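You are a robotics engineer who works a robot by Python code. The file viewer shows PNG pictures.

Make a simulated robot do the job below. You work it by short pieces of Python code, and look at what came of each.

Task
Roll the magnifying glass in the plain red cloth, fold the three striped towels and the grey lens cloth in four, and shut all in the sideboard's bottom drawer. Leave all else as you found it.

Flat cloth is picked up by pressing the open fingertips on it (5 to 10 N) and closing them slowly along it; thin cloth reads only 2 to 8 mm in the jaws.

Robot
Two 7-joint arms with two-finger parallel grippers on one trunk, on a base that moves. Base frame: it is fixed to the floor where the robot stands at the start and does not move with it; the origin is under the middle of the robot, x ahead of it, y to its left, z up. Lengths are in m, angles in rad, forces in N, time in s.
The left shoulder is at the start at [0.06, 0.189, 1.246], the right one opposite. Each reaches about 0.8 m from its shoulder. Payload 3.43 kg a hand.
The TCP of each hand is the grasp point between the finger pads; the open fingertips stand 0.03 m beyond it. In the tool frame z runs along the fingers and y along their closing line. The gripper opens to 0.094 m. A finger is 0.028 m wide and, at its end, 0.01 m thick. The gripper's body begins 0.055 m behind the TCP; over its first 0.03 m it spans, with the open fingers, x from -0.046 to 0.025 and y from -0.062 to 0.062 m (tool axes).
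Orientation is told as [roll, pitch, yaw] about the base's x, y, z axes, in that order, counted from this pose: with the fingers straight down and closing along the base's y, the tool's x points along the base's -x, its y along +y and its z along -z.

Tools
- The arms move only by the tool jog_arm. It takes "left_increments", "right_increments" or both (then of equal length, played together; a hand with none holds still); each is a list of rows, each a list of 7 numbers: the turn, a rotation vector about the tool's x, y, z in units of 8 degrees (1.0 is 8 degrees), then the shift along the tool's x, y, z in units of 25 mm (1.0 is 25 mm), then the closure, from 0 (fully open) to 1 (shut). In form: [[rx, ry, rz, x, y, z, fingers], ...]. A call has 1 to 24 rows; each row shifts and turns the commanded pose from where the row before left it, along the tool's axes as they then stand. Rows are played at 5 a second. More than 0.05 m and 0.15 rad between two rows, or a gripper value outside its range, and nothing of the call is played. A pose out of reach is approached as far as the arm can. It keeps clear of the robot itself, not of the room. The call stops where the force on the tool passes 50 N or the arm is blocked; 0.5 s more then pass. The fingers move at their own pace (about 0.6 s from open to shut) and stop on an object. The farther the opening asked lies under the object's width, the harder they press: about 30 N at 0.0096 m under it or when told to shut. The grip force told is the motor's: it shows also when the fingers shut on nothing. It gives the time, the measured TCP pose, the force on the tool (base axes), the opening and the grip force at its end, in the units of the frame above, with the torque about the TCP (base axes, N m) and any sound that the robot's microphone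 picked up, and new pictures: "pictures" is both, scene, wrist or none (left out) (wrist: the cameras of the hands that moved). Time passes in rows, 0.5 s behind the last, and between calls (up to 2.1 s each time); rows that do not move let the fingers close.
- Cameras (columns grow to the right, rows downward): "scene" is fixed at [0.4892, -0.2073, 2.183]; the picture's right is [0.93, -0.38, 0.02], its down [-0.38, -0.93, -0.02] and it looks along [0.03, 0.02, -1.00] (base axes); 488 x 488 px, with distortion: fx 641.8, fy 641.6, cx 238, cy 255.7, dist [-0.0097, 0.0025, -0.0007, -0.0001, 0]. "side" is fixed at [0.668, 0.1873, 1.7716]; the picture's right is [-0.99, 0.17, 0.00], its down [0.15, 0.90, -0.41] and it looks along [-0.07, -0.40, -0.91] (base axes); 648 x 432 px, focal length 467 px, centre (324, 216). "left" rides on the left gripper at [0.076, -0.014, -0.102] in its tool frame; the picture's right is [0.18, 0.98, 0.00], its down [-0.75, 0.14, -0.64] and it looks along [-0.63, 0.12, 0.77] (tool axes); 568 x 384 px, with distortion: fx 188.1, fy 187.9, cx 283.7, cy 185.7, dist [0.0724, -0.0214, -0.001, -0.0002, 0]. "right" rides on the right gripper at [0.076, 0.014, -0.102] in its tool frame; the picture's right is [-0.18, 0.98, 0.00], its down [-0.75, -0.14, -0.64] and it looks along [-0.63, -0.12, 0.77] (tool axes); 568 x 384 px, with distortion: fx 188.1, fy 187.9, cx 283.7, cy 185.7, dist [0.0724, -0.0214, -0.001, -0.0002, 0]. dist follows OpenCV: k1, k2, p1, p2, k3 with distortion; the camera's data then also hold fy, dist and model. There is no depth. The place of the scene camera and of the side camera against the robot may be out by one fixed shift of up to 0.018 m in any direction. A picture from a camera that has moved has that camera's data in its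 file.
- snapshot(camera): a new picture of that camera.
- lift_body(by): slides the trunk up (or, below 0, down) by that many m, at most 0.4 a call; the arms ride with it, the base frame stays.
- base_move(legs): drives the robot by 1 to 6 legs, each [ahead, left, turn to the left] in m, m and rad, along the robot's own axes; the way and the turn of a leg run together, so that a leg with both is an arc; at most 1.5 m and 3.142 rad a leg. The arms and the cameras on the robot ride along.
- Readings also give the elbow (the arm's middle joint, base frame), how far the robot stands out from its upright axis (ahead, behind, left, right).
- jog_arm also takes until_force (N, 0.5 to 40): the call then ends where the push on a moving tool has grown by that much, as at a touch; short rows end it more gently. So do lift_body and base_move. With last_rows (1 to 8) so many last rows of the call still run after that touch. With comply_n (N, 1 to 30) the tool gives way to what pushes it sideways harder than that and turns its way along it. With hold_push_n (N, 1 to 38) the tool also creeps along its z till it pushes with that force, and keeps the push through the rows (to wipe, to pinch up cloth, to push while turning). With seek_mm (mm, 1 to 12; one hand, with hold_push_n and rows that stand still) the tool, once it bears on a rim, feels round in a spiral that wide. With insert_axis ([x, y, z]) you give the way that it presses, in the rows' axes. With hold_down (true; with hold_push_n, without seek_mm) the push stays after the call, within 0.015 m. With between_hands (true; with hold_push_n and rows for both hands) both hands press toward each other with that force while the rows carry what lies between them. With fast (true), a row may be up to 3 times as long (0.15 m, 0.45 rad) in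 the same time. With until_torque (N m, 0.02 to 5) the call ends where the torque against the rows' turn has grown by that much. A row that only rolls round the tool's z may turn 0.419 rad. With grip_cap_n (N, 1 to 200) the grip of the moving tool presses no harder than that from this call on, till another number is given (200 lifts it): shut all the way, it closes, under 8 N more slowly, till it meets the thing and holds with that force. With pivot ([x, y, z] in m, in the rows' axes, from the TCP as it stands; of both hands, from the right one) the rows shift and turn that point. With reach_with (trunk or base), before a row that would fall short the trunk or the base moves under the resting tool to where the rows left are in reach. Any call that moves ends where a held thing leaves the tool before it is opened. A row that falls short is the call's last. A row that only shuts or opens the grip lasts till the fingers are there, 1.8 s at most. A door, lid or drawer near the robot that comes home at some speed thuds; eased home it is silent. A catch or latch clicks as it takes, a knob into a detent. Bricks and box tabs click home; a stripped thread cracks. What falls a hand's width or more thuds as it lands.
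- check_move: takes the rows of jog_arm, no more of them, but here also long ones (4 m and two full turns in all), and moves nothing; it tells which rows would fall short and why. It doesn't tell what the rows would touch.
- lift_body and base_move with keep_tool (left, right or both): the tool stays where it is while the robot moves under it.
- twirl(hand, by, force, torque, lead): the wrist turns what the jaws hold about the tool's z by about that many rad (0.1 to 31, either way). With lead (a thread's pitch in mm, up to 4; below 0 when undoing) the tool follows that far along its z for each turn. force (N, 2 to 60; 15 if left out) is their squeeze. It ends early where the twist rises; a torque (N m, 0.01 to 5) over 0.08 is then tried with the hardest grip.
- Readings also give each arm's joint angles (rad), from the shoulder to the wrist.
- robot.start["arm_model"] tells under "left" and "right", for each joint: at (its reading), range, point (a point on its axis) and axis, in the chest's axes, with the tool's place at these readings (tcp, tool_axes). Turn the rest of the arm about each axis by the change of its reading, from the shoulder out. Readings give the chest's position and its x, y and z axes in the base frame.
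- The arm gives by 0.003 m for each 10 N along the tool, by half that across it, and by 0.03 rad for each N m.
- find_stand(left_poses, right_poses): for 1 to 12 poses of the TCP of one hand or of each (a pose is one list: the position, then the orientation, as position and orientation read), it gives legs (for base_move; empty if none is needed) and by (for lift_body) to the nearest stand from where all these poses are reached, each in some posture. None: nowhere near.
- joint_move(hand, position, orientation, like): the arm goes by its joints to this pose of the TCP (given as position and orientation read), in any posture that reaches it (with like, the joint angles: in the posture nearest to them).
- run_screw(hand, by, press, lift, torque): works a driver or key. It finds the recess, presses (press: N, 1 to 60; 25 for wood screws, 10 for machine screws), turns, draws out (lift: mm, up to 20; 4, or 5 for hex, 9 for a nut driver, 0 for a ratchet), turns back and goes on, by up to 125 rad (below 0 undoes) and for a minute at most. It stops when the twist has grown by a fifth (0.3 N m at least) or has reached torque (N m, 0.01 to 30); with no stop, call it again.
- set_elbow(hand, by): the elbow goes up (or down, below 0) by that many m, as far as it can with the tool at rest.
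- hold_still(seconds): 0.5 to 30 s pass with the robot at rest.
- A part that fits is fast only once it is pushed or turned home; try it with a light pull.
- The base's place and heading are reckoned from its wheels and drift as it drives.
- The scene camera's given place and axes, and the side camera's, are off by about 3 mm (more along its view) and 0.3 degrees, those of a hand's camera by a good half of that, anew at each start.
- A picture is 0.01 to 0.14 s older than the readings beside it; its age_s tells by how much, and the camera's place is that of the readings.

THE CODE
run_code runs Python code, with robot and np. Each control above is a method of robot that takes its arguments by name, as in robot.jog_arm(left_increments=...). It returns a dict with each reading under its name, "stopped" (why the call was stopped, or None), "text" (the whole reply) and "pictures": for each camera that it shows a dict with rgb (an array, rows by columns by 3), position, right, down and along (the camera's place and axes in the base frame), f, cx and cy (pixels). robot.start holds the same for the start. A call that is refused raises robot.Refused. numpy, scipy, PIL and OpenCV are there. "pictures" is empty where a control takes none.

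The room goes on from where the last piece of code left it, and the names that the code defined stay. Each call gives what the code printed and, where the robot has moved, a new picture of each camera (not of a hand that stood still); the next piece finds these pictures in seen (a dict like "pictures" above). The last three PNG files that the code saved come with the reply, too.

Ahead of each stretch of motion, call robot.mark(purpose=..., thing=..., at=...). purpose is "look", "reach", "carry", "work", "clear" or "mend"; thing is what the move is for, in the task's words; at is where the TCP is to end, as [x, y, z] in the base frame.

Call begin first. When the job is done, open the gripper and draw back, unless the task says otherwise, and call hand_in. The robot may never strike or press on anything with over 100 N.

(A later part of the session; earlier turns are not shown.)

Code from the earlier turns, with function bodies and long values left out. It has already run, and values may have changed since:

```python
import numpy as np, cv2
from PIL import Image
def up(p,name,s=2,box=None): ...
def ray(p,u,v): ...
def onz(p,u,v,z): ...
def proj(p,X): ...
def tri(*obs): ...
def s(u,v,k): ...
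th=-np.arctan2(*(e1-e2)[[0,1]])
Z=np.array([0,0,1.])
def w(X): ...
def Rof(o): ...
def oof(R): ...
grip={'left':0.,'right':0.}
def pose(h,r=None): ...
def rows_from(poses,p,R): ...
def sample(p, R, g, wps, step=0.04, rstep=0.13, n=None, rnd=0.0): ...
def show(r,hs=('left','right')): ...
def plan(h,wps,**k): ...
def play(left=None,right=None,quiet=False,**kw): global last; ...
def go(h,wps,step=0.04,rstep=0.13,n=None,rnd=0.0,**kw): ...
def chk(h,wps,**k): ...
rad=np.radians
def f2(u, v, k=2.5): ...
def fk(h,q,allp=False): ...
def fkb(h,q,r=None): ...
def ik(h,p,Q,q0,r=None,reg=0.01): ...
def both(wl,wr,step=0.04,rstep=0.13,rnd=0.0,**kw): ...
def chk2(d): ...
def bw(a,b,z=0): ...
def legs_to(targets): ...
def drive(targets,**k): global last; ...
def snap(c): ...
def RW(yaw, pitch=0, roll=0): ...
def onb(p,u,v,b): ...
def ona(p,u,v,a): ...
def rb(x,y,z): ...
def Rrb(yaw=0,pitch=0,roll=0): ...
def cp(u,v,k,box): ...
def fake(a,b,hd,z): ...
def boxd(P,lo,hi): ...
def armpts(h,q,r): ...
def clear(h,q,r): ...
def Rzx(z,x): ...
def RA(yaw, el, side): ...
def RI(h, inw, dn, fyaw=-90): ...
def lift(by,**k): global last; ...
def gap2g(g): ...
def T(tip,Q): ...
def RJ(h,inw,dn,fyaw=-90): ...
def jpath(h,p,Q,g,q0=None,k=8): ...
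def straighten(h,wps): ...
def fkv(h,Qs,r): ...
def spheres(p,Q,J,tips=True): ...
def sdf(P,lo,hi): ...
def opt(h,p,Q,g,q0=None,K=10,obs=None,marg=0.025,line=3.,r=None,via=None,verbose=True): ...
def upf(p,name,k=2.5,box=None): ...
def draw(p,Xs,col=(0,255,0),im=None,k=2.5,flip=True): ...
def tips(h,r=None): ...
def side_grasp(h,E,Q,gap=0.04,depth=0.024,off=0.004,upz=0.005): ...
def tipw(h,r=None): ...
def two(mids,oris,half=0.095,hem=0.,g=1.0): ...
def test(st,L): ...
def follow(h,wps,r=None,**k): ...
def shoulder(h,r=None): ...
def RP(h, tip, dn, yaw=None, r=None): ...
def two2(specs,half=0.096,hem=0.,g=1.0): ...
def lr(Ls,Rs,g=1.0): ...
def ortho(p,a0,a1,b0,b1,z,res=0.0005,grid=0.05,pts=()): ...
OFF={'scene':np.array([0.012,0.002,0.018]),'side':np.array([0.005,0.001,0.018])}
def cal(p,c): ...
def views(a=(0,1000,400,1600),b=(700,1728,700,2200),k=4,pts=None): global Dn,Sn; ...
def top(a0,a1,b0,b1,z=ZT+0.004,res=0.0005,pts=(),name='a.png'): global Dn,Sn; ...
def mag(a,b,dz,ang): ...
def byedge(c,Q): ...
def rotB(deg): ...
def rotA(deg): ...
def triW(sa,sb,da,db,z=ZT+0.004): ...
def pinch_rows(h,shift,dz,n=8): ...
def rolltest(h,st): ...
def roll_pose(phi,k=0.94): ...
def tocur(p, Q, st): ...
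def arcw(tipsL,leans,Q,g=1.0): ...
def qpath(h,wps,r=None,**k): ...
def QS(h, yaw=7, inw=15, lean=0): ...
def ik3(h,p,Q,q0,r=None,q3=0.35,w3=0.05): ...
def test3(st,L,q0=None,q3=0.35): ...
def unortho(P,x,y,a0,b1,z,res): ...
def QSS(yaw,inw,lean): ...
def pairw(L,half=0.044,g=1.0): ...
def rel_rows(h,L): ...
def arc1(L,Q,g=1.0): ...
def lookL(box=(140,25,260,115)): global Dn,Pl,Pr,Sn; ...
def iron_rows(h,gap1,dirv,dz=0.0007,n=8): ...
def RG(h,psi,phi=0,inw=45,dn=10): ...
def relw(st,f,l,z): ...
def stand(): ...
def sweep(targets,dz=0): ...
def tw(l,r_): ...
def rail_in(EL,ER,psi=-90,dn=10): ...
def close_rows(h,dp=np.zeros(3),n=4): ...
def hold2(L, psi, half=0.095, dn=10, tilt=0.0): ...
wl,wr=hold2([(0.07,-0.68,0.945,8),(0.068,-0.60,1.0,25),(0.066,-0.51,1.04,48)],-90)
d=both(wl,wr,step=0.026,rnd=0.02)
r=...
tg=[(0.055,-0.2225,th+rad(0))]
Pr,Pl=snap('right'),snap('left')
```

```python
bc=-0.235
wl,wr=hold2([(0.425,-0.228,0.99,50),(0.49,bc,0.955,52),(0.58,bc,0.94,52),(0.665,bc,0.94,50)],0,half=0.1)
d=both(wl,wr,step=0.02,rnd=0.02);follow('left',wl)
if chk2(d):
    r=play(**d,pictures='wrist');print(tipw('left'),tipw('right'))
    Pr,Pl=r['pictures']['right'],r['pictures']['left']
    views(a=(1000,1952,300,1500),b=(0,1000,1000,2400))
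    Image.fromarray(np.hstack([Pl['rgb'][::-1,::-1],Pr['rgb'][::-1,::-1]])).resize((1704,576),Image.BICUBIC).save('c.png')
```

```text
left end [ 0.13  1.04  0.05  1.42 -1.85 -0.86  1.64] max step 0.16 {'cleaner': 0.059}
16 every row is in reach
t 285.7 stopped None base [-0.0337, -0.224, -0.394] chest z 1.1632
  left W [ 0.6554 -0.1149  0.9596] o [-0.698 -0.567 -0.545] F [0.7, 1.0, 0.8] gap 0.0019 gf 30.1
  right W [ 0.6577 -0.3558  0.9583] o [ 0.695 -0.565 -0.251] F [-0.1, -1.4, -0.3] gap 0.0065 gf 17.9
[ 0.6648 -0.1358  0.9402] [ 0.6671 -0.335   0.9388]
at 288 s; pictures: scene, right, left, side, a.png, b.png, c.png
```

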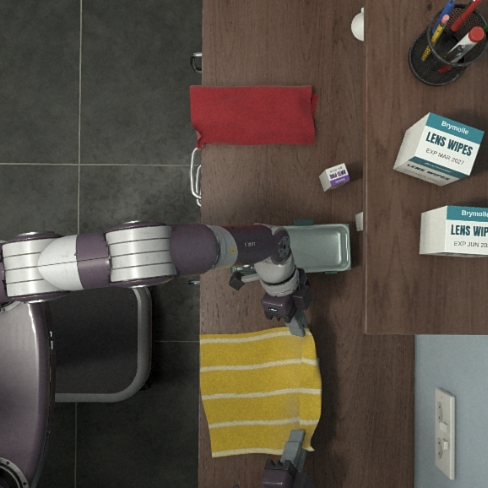

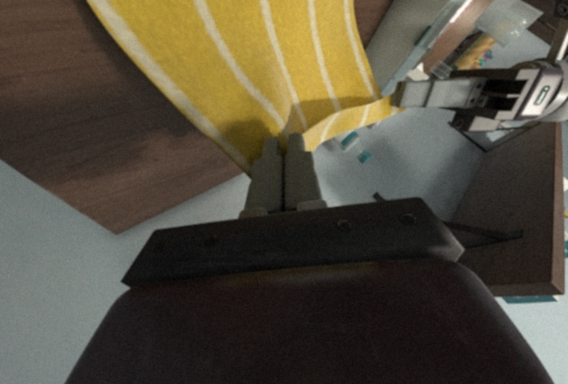

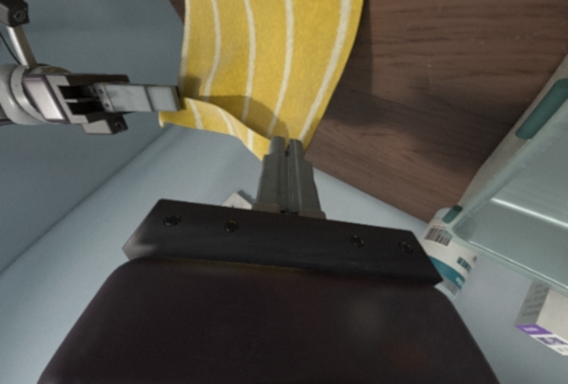

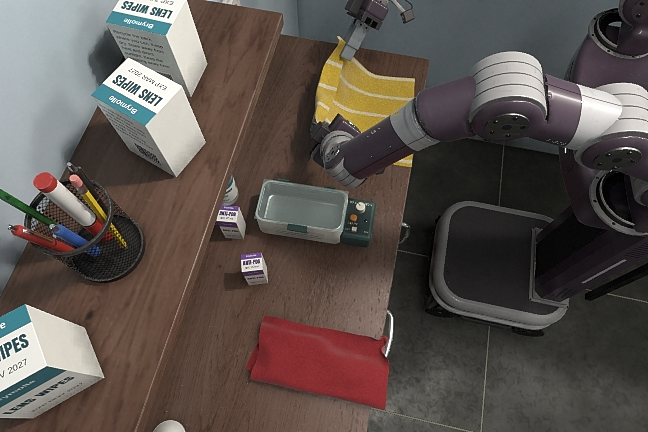

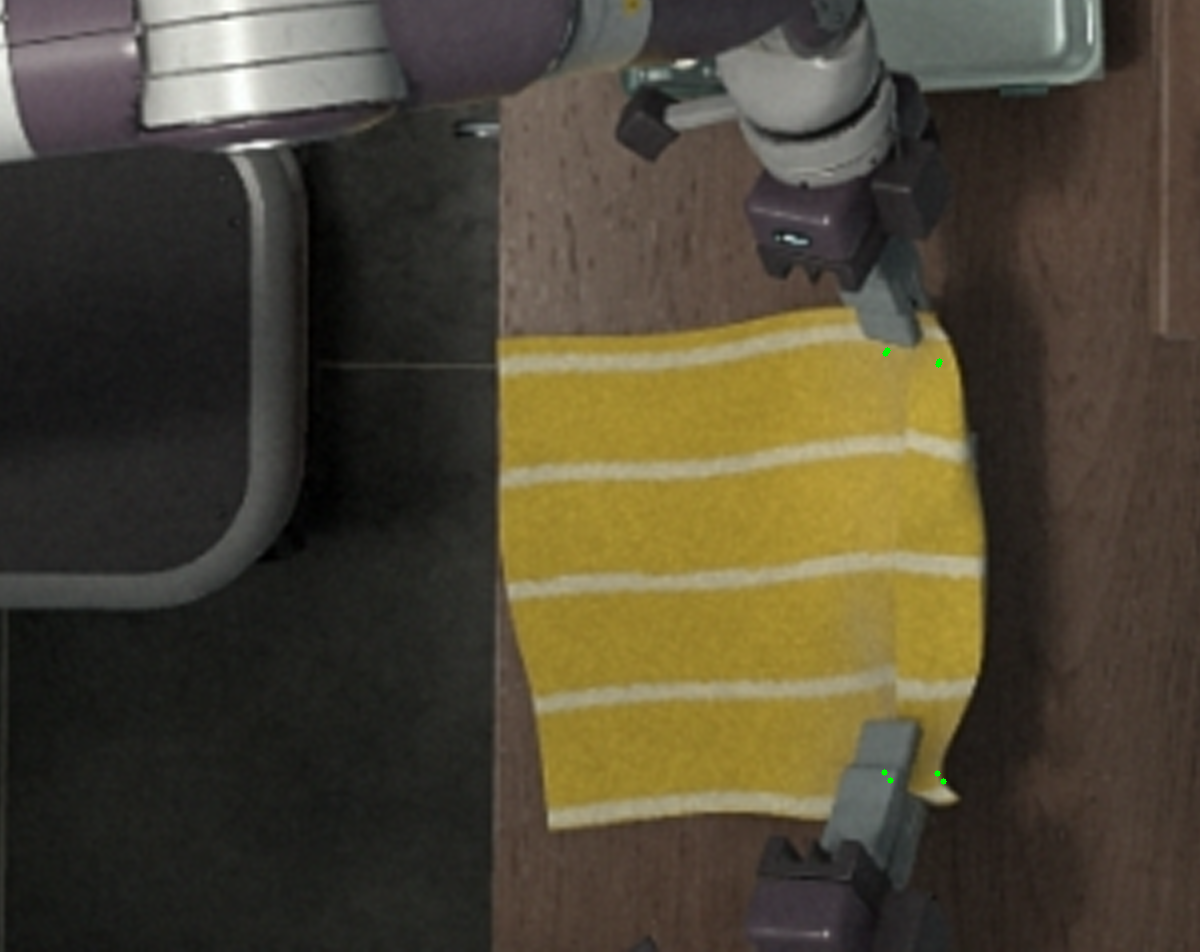

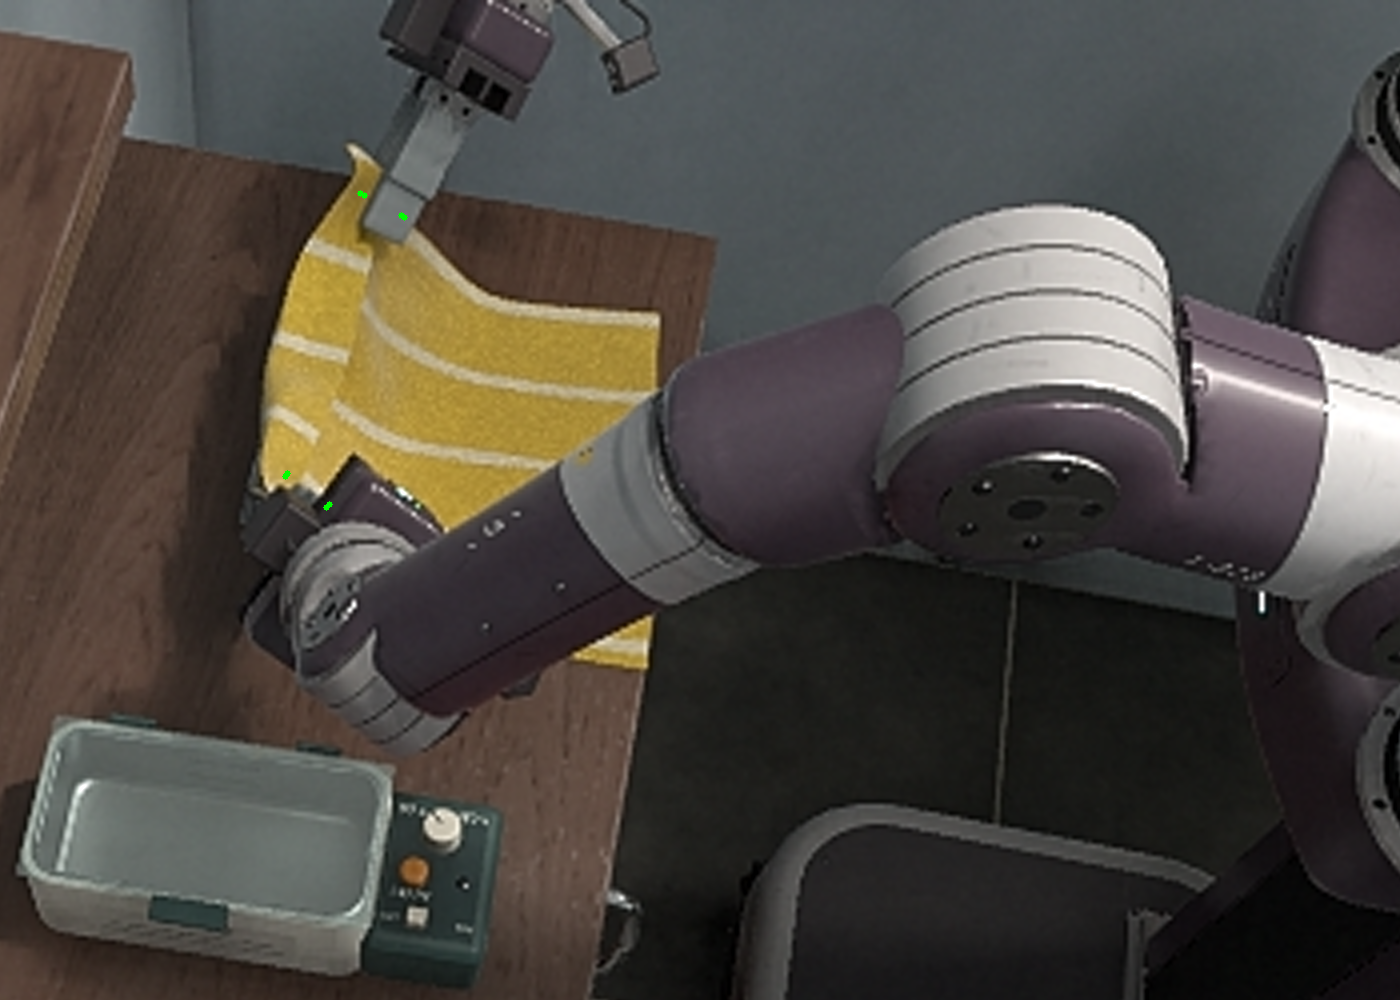

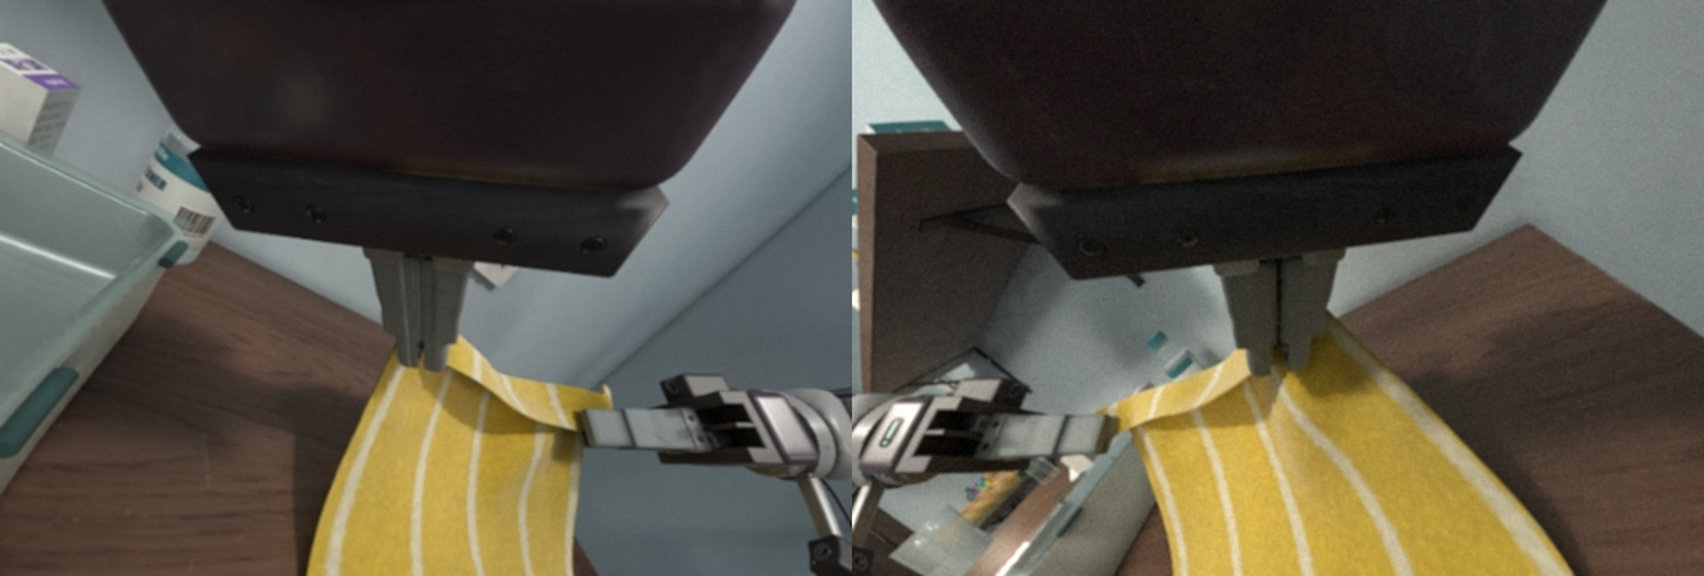

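```python
OFF['scene']=np.array([0.010,0.021,0.018]);OFF['side']=np.array([0.005,0.020,0.018])
Sn,Dn=cal(snap('scene'),'scene'),cal(snap('side'),'side')
Image.fromarray(np.vstack([np.hstack([ortho(P,0.42,0.78,-0.42,-0.0,0.819,0.0007) for P in pp]) for pp in((Sn,Dn),(Pl,Pr))])).save('a.png')
```

```text
at 289 s; pictures: a.png
```

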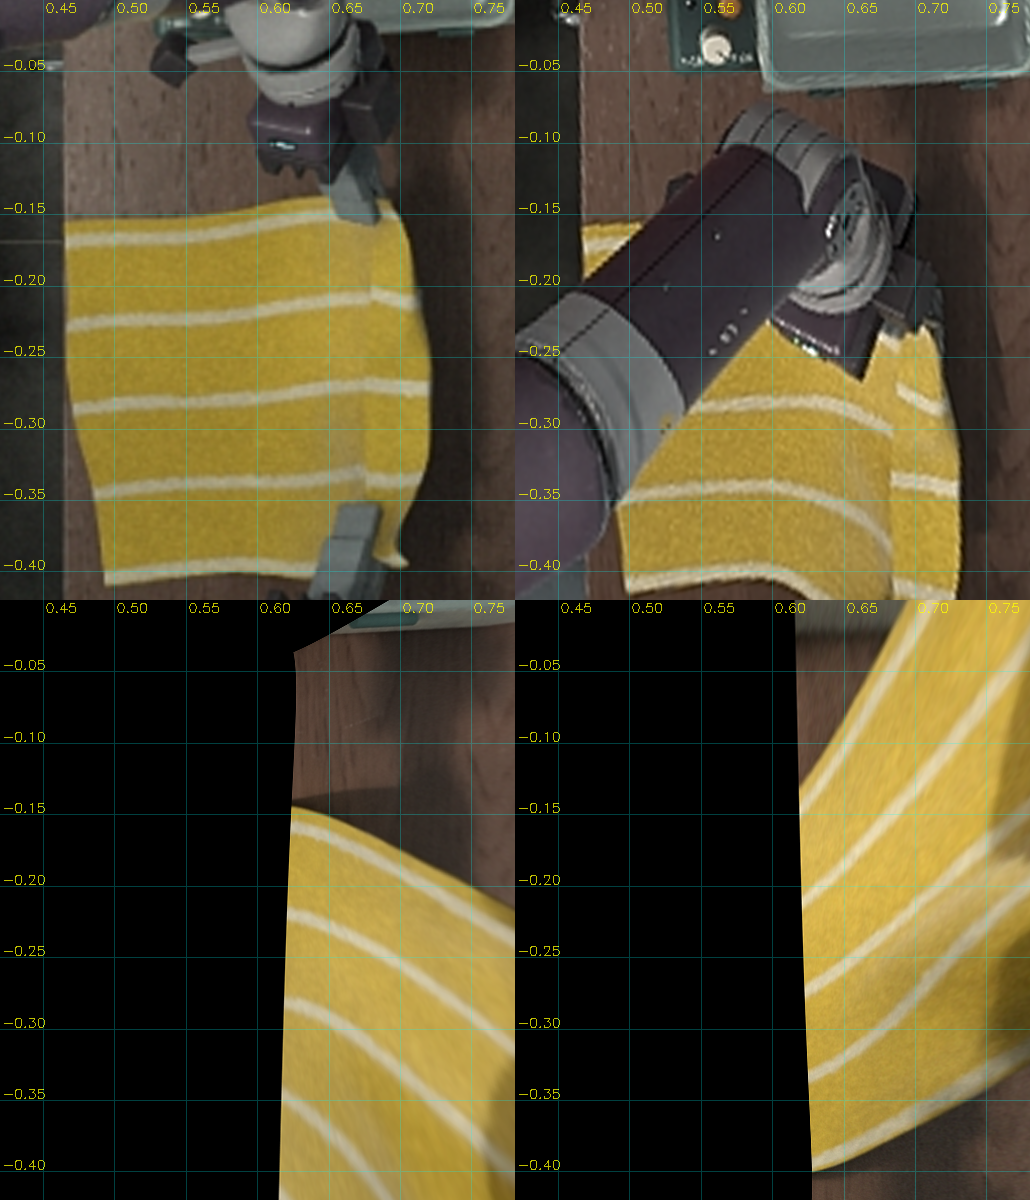

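```python
def hold3(L,half=0.1,dn=10):
    # L: (a,b,z,phi,psi)
    out=[[],[]]
    for m in L:
        a_,b_=hold2([m[:4]],m[4],half=half,dn=dn);out[0]+=a_;out[1]+=b_
    return out
wl,wr=hold3([(0.62,-0.262,0.948,52,3),(0.565,-0.278,0.935,55,5),(0.518,-0.282,0.897,58,6),(0.495,-0.2825,0.865,60,6)],half=0.101)
robot.mark(purpose='work',thing='fold the yellow striped towel',at=[float(x) for x in T((0.495,-0.383,0.845),RG('right',6,60))])
d=both(wl,wr,step=0.018,rnd=0.015);follow('left',wl);follow('right',wr)
def look4(a0=0.42,a1=0.76,b0=-0.46,b1=-0.08,z=0.821,res=0.0006):
    global Pr,Pl,Sn,Dn
    Pr=snap('right');Pl=snap('left');Sn=cal(snap('scene'),'scene');Dn=cal(snap('side'),'side')
    Image.fromarray(np.hstack([ortho(P,a0,a1,b0,b1,z,res,pts=[tipw('left'),tipw('right')]) for P in(Sn,Dn)])).save('a.png')
    Image.fromarray(np.hstack([Pl['rgb'][:260,84:484][::-1,::-1],Pr['rgb'][:260,84:484][::-1,::-1]])).resize((1800,585),Image.BICUBIC).save('b.png')
if chk2(d):
    r=play(**d);print(tipw('left'),tipw('right'));look4()
```

```text
left end [ 0.03  0.77  0.46  1.91 -1.22 -0.81  1.01] max step 0.15 {'cleaner': 0.047}
right end [ 0.37  0.92  0.31  1.67 -1.98 -0.89  1.32] max step 0.09 {}
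13 every row is in reach
t 292.7 stopped None base [-0.0337, -0.224, -0.394] chest z 1.1632
  left W [ 0.4767 -0.1609  0.8847] o [-0.724 -0.4   -0.43 ] F [1.0, 0.9, 1.4] gap 0.0019 gf 29.9
  right W [ 0.5018 -0.4051  0.8847] o [ 0.724 -0.4   -0.155] F [-0.1, -1.3, -0.4] gap 0.0065 gf 17.6
[ 0.4848 -0.181   0.864 ] [ 0.5055 -0.3837  0.864 ]
at 293 s; pictures: scene, right, left, side, a.png, b.png
```

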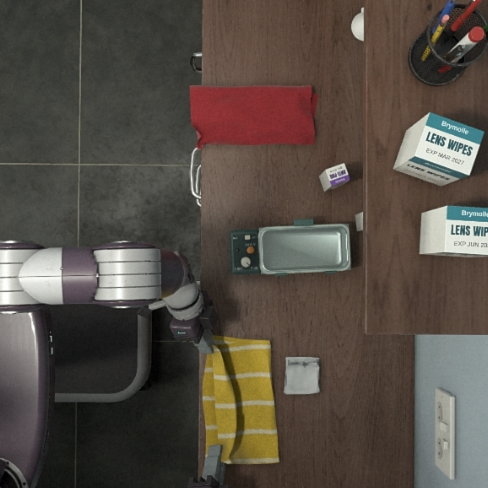

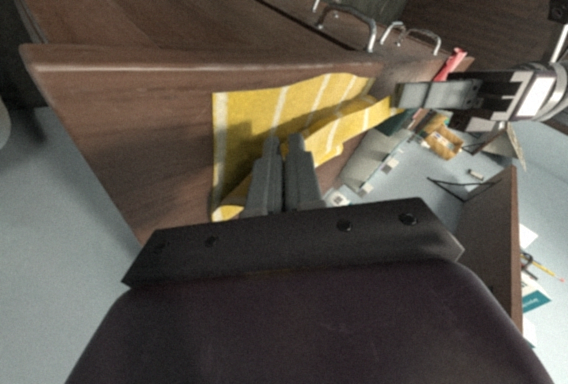

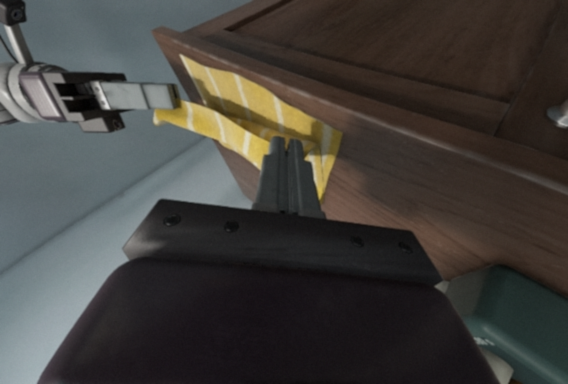

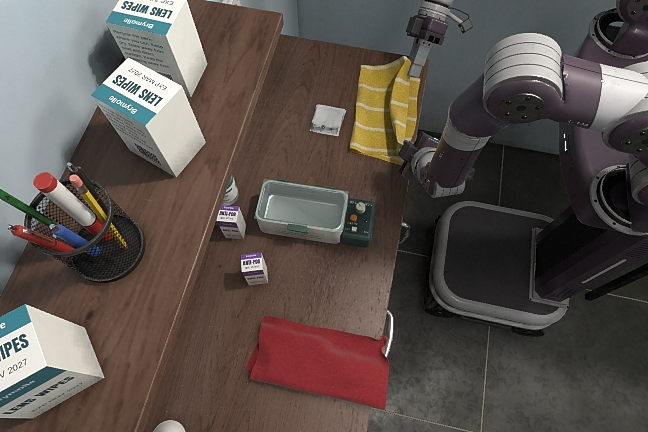

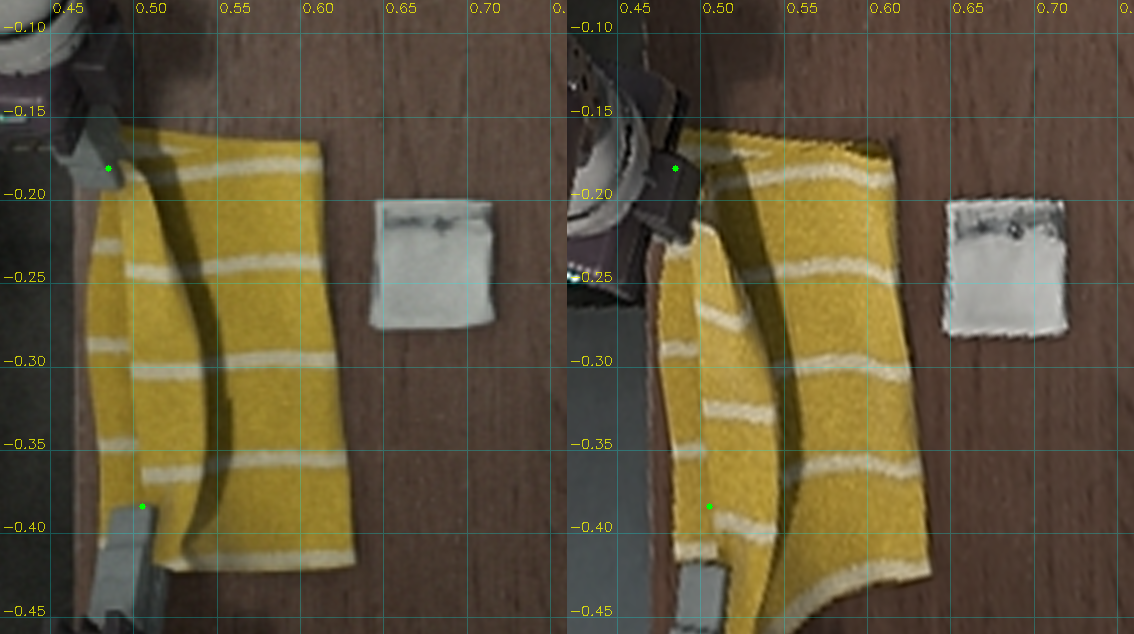

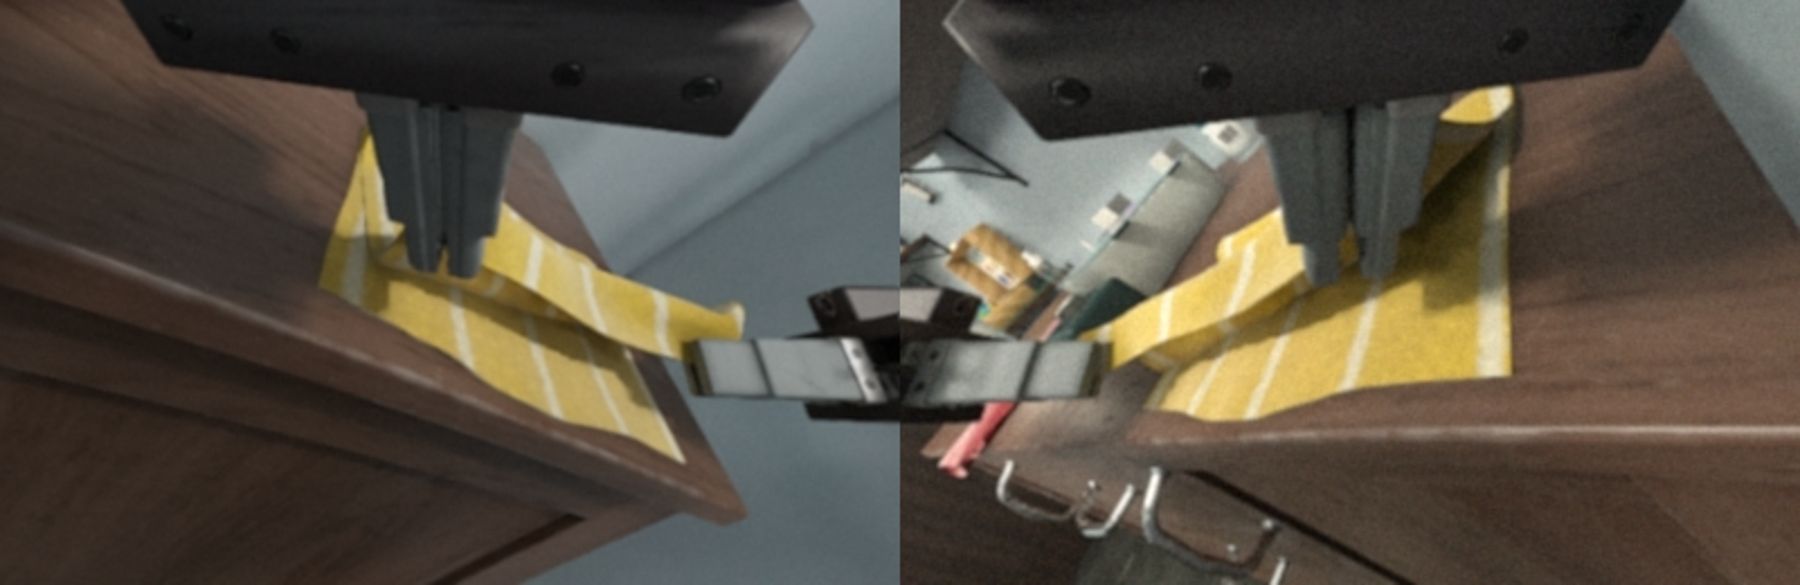

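```python
wl,wr=hold3([(0.53,-0.28,0.915,72,5),(0.595,-0.278,0.945,82,4),(0.655,-0.276,0.935,85,4)],half=0.104)
robot.mark(purpose='mend',thing='crease of the yellow striped towel',at=[float(x) for x in T((0.49,-0.383,0.85),RG('right',4,85))])
d=both(wl,wr,step=0.022,rnd=0.015);follow('left',wl);follow('right',wr)
if chk2(d):
    r=play(**d);print(tipw('left'),tipw('right'),r['left_joint angles'],r['right_joint angles']);look4()
```

```text
left end [ 0.05  1.29 -0.12  1.05 -2.3  -1.21  2.63] max step 0.38 {'cleaner': 0.049}
right end [ 0.22  1.67 -0.22  0.34 -2.44 -1.69  2.71] max step 0.62 {}
10 right hand would fall short: row 10 (row 10: the arm is stretched; short by 0.007 m and 0.0 rad; no clear posture reaches the last pose from here; it does with the base 0.1 m ahead and 0.0 to the left; it does with the tool turned by [-0.052, -0.175, -0.192] rad about the base axes; with reach_with the robot looks for a place from which the rows are in reach)
at 293 s; pictures: scene, side
```

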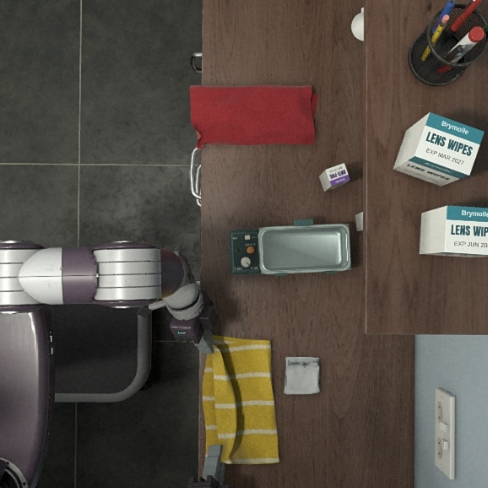

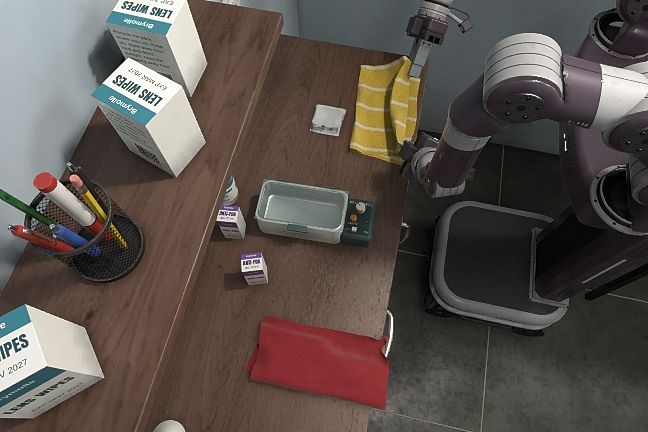

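```python
wl,wr=hold3([(0.53,-0.28,0.915,74,5),(0.59,-0.278,0.942,79,4),(0.638,-0.276,0.932,76,4)],half=0.104)
d=both(wl,wr,step=0.022,rnd=0.015);follow('left',wl);follow('right',wr)
if chk2(d):
    r=play(**d);print(tipw('left'),tipw('right'),r['left_joint angles'],r['right_joint angles']);look4()
```

```text
left end [ 0.05  1.11 -0.03  1.33 -2.16 -1.    2.32] max step 0.41 {'cleaner': 0.048}
right end [ 0.24  1.31 -0.08  0.94 -2.39 -1.34  2.34] max step 0.32 {}
9 every row is in reach
t 295.2 stopped None base [-0.0337, -0.224, -0.394] chest z 1.1632
  left W [ 0.6296 -0.1507  0.9542] o [-0.766 -0.117 -0.445] F [0.8, 0.1, 0.7] gap 0.0019 gf 30.7
  right W [ 0.6458 -0.4004  0.9539] o [ 0.766 -0.119 -0.209] F [0.2, -0.6, -0.6] gap 0.0065 gf 17.6
[ 0.6312 -0.1716  0.9327] [ 0.6444 -0.3795  0.9324] [0.051, 1.107, -0.044, 1.353, -2.157, -0.993, 2.316] [0.241, 1.29, -0.075, 0.974, -2.384, -1.326, 2.33]
at 296 s; pictures: scene, right, left, side, a.png, b.png
```

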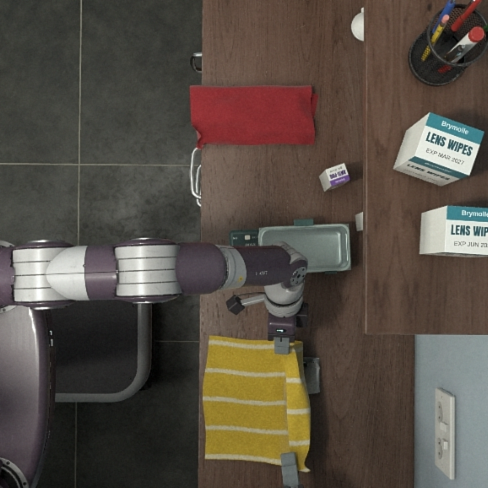

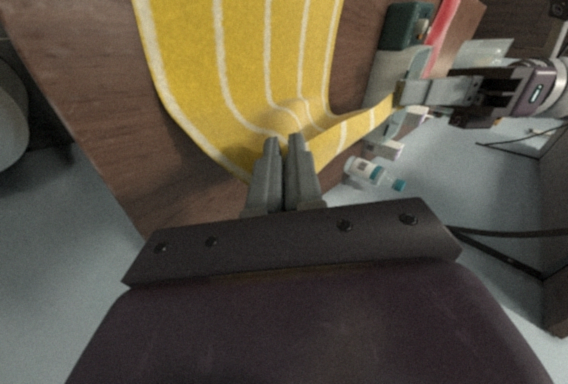

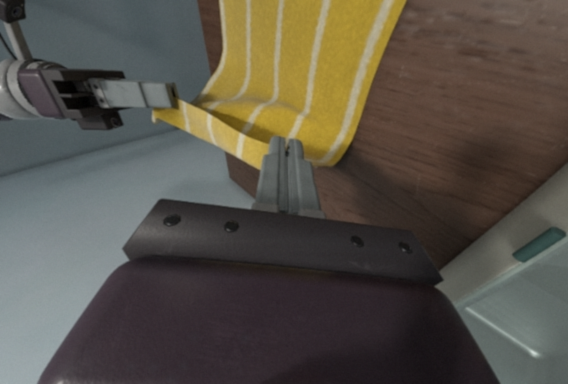

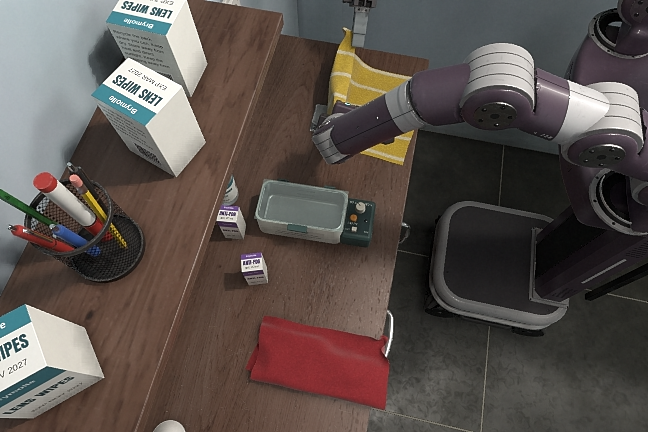

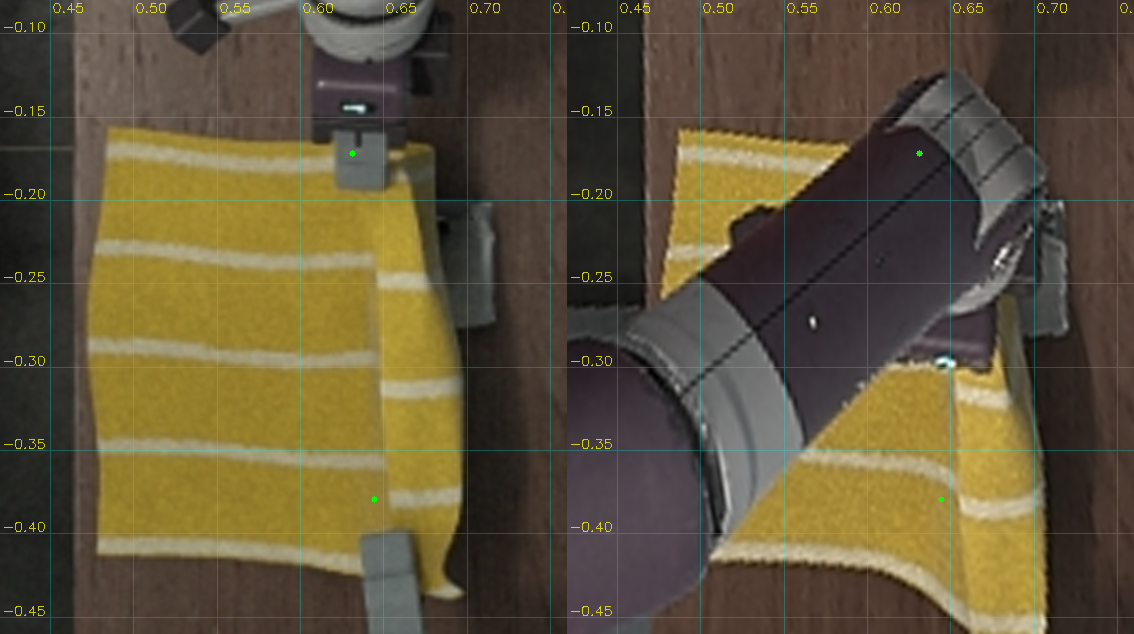

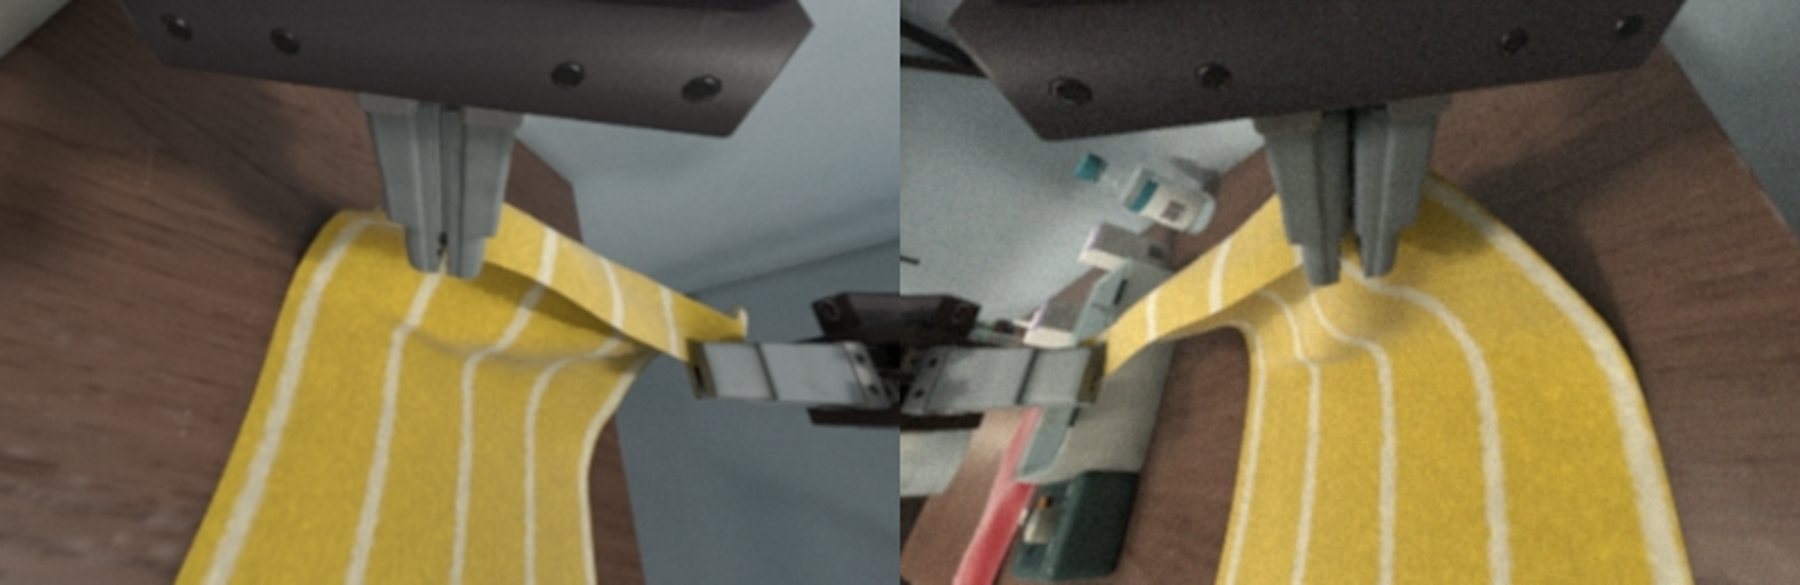

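```python
wl,wr=hold3([(0.59,-0.283,0.916,80,1),(0.54,-0.285,0.89,85,-1),(0.495,-0.2845,0.866,88,-1.3)],half=0.104)
robot.mark(purpose='work',thing='fold the yellow striped towel',at=[float(x) for x in T((0.485,-0.388,0.846),RG('right',-1,88))])
d=both(wl,wr,step=0.018,rnd=0.015);follow('left',wl);follow('right',wr)
if chk2(d):
    r=play(**d);print(tipw('left'),tipw('right'),r['left_joint angles'],r['right_joint angles']);look4()
```

```text
left end [ 0.03  1.05  0.11  1.63 -2.12 -0.93  2.12] max step 0.07 {'cleaner': 0.025}
right end [ 0.34  1.03  0.19  1.53 -2.34 -1.03  2.09] max step 0.17 {}
10 every row is in reach
t 298.7 stopped None base [-0.0337, -0.224, -0.394] chest z 1.1632
  left W [ 0.5023 -0.1606  0.8863] o [-0.782  0.087 -0.543] F [0.3, -0.4, 0.4] gap 0.0019 gf 29.9
  right W [ 0.4976 -0.4107  0.8867] o [ 0.794  0.088 -0.298] F [0.4, -0.5, -0.9] gap 0.0065 gf 17.9
[ 0.4974 -0.1812  0.8651] [ 0.4937 -0.3896  0.8658] [0.035, 1.035, 0.131, 1.632, -2.115, -0.923, 2.11] [0.339, 1.025, 0.197, 1.527, -2.337, -1.037, 2.087]
at 299 s; pictures: scene, right, left, side, a.png, b.png
```

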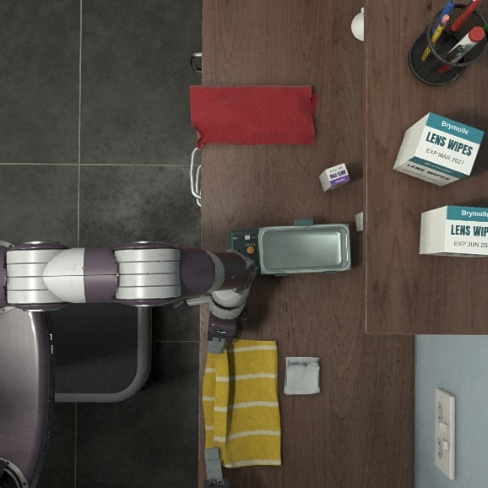

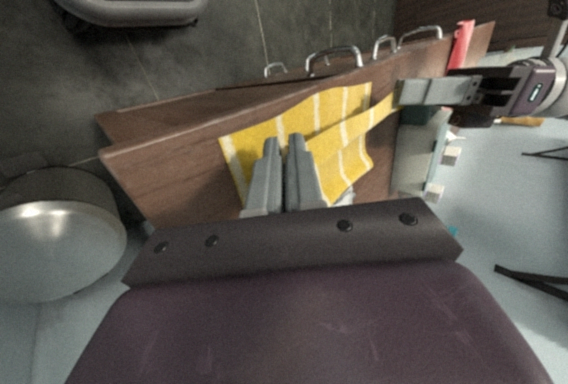

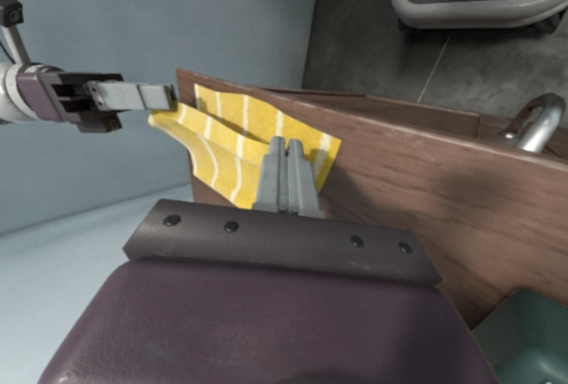

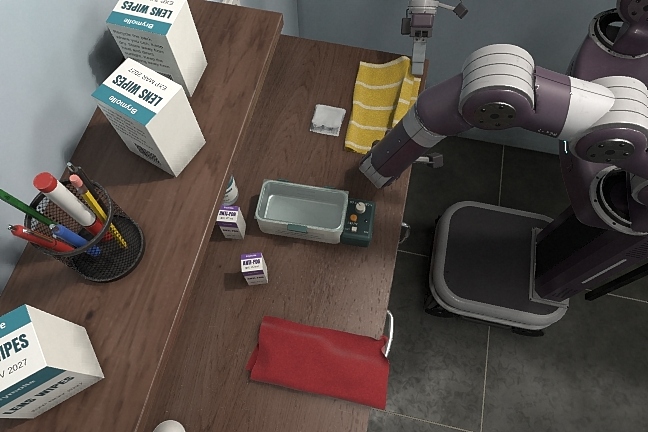

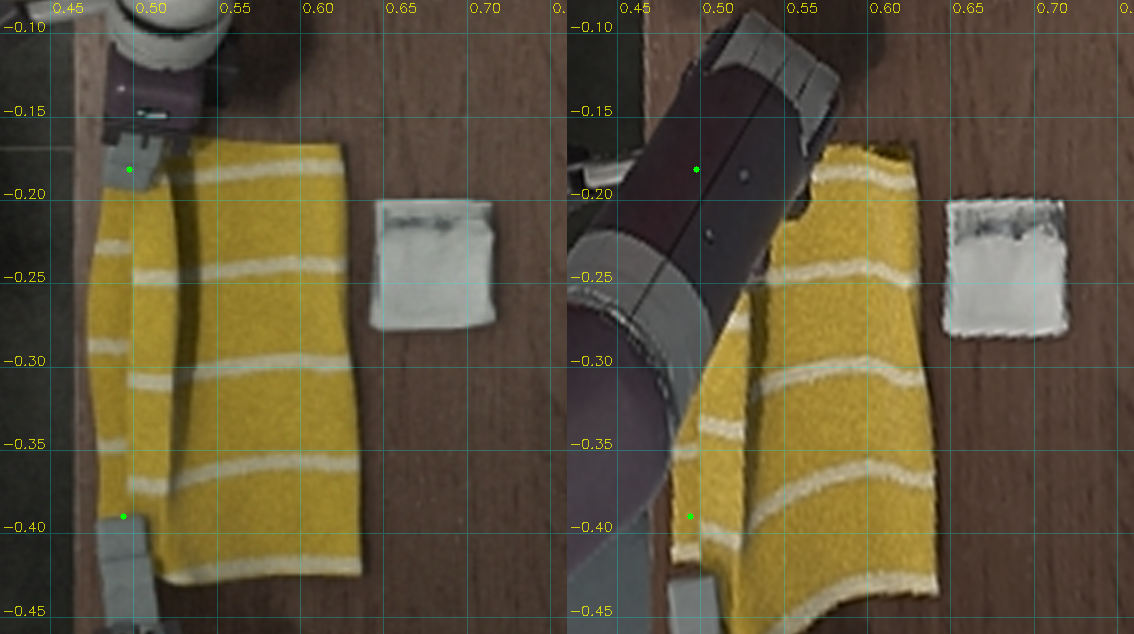

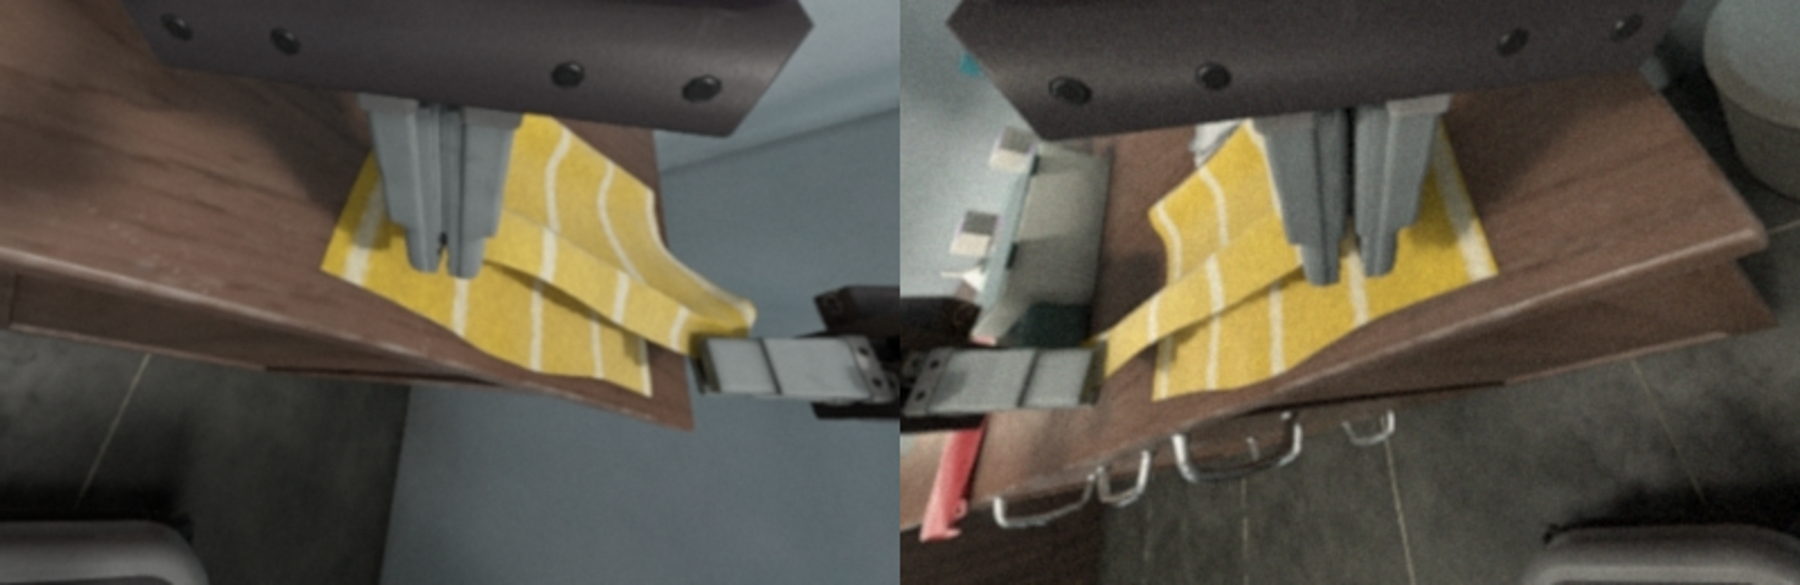

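```python
wl,wr=hold3([(0.484,-0.2835,0.853,88,-1.0),(0.481,-0.2835,0.844,88,-1.0)],half=0.104)
def release2(wp,gap=0.02,back=(0.012,0.026,0.045,0.07),up_=0.002):
    p,Q,_=wp;g=gap2g(gap);L=[(p+Z*up_,Q,g),(p+Z*up_,Q,g)]
    return L+[(p+Z*up_-Q[:,2]*b_,Q,g) for b_ in back]
d=dict(left=rel_rows('left',wl+release2(wl[-1])),right=rel_rows('right',wr+release2(wr[-1])))
follow('left',wl+release2(wl[-1]))
if chk2(d):
    r=play(**d);print(tipw('left'),tipw('right'),r['left_joint angles'],r['right_joint angles']);look4()
```

```text
left end [ 0.15  0.97  0.11  1.67 -2.23 -0.99  2.13] max step 0.09 {'sb': 0.047, 'cleaner': 0.012}
8 every row is in reach
t 301.4 stopped None base [-0.0337, -0.224, -0.394] chest z 1.1632
  left W [ 0.4997 -0.109   0.9159] o [-0.793  0.092 -0.544] F [0.2, 0.6, 0.2] gap 0.0197 gf 0.0
  right W [ 0.493  -0.4562  0.916 ] o [ 0.789  0.091 -0.288] F [0.0, -1.0, -0.6] gap 0.0204 gf 0.1
[ 0.4947 -0.1299  0.8949] [ 0.4887 -0.4352  0.895 ] [0.161, 0.97, 0.113, 1.665, -2.241, -1.002, 2.131] [0.435, 0.983, 0.162, 1.518, -2.452, -1.126, 2.121]
at 301 s; pictures: scene, right, left, side, a.png, b.png
```

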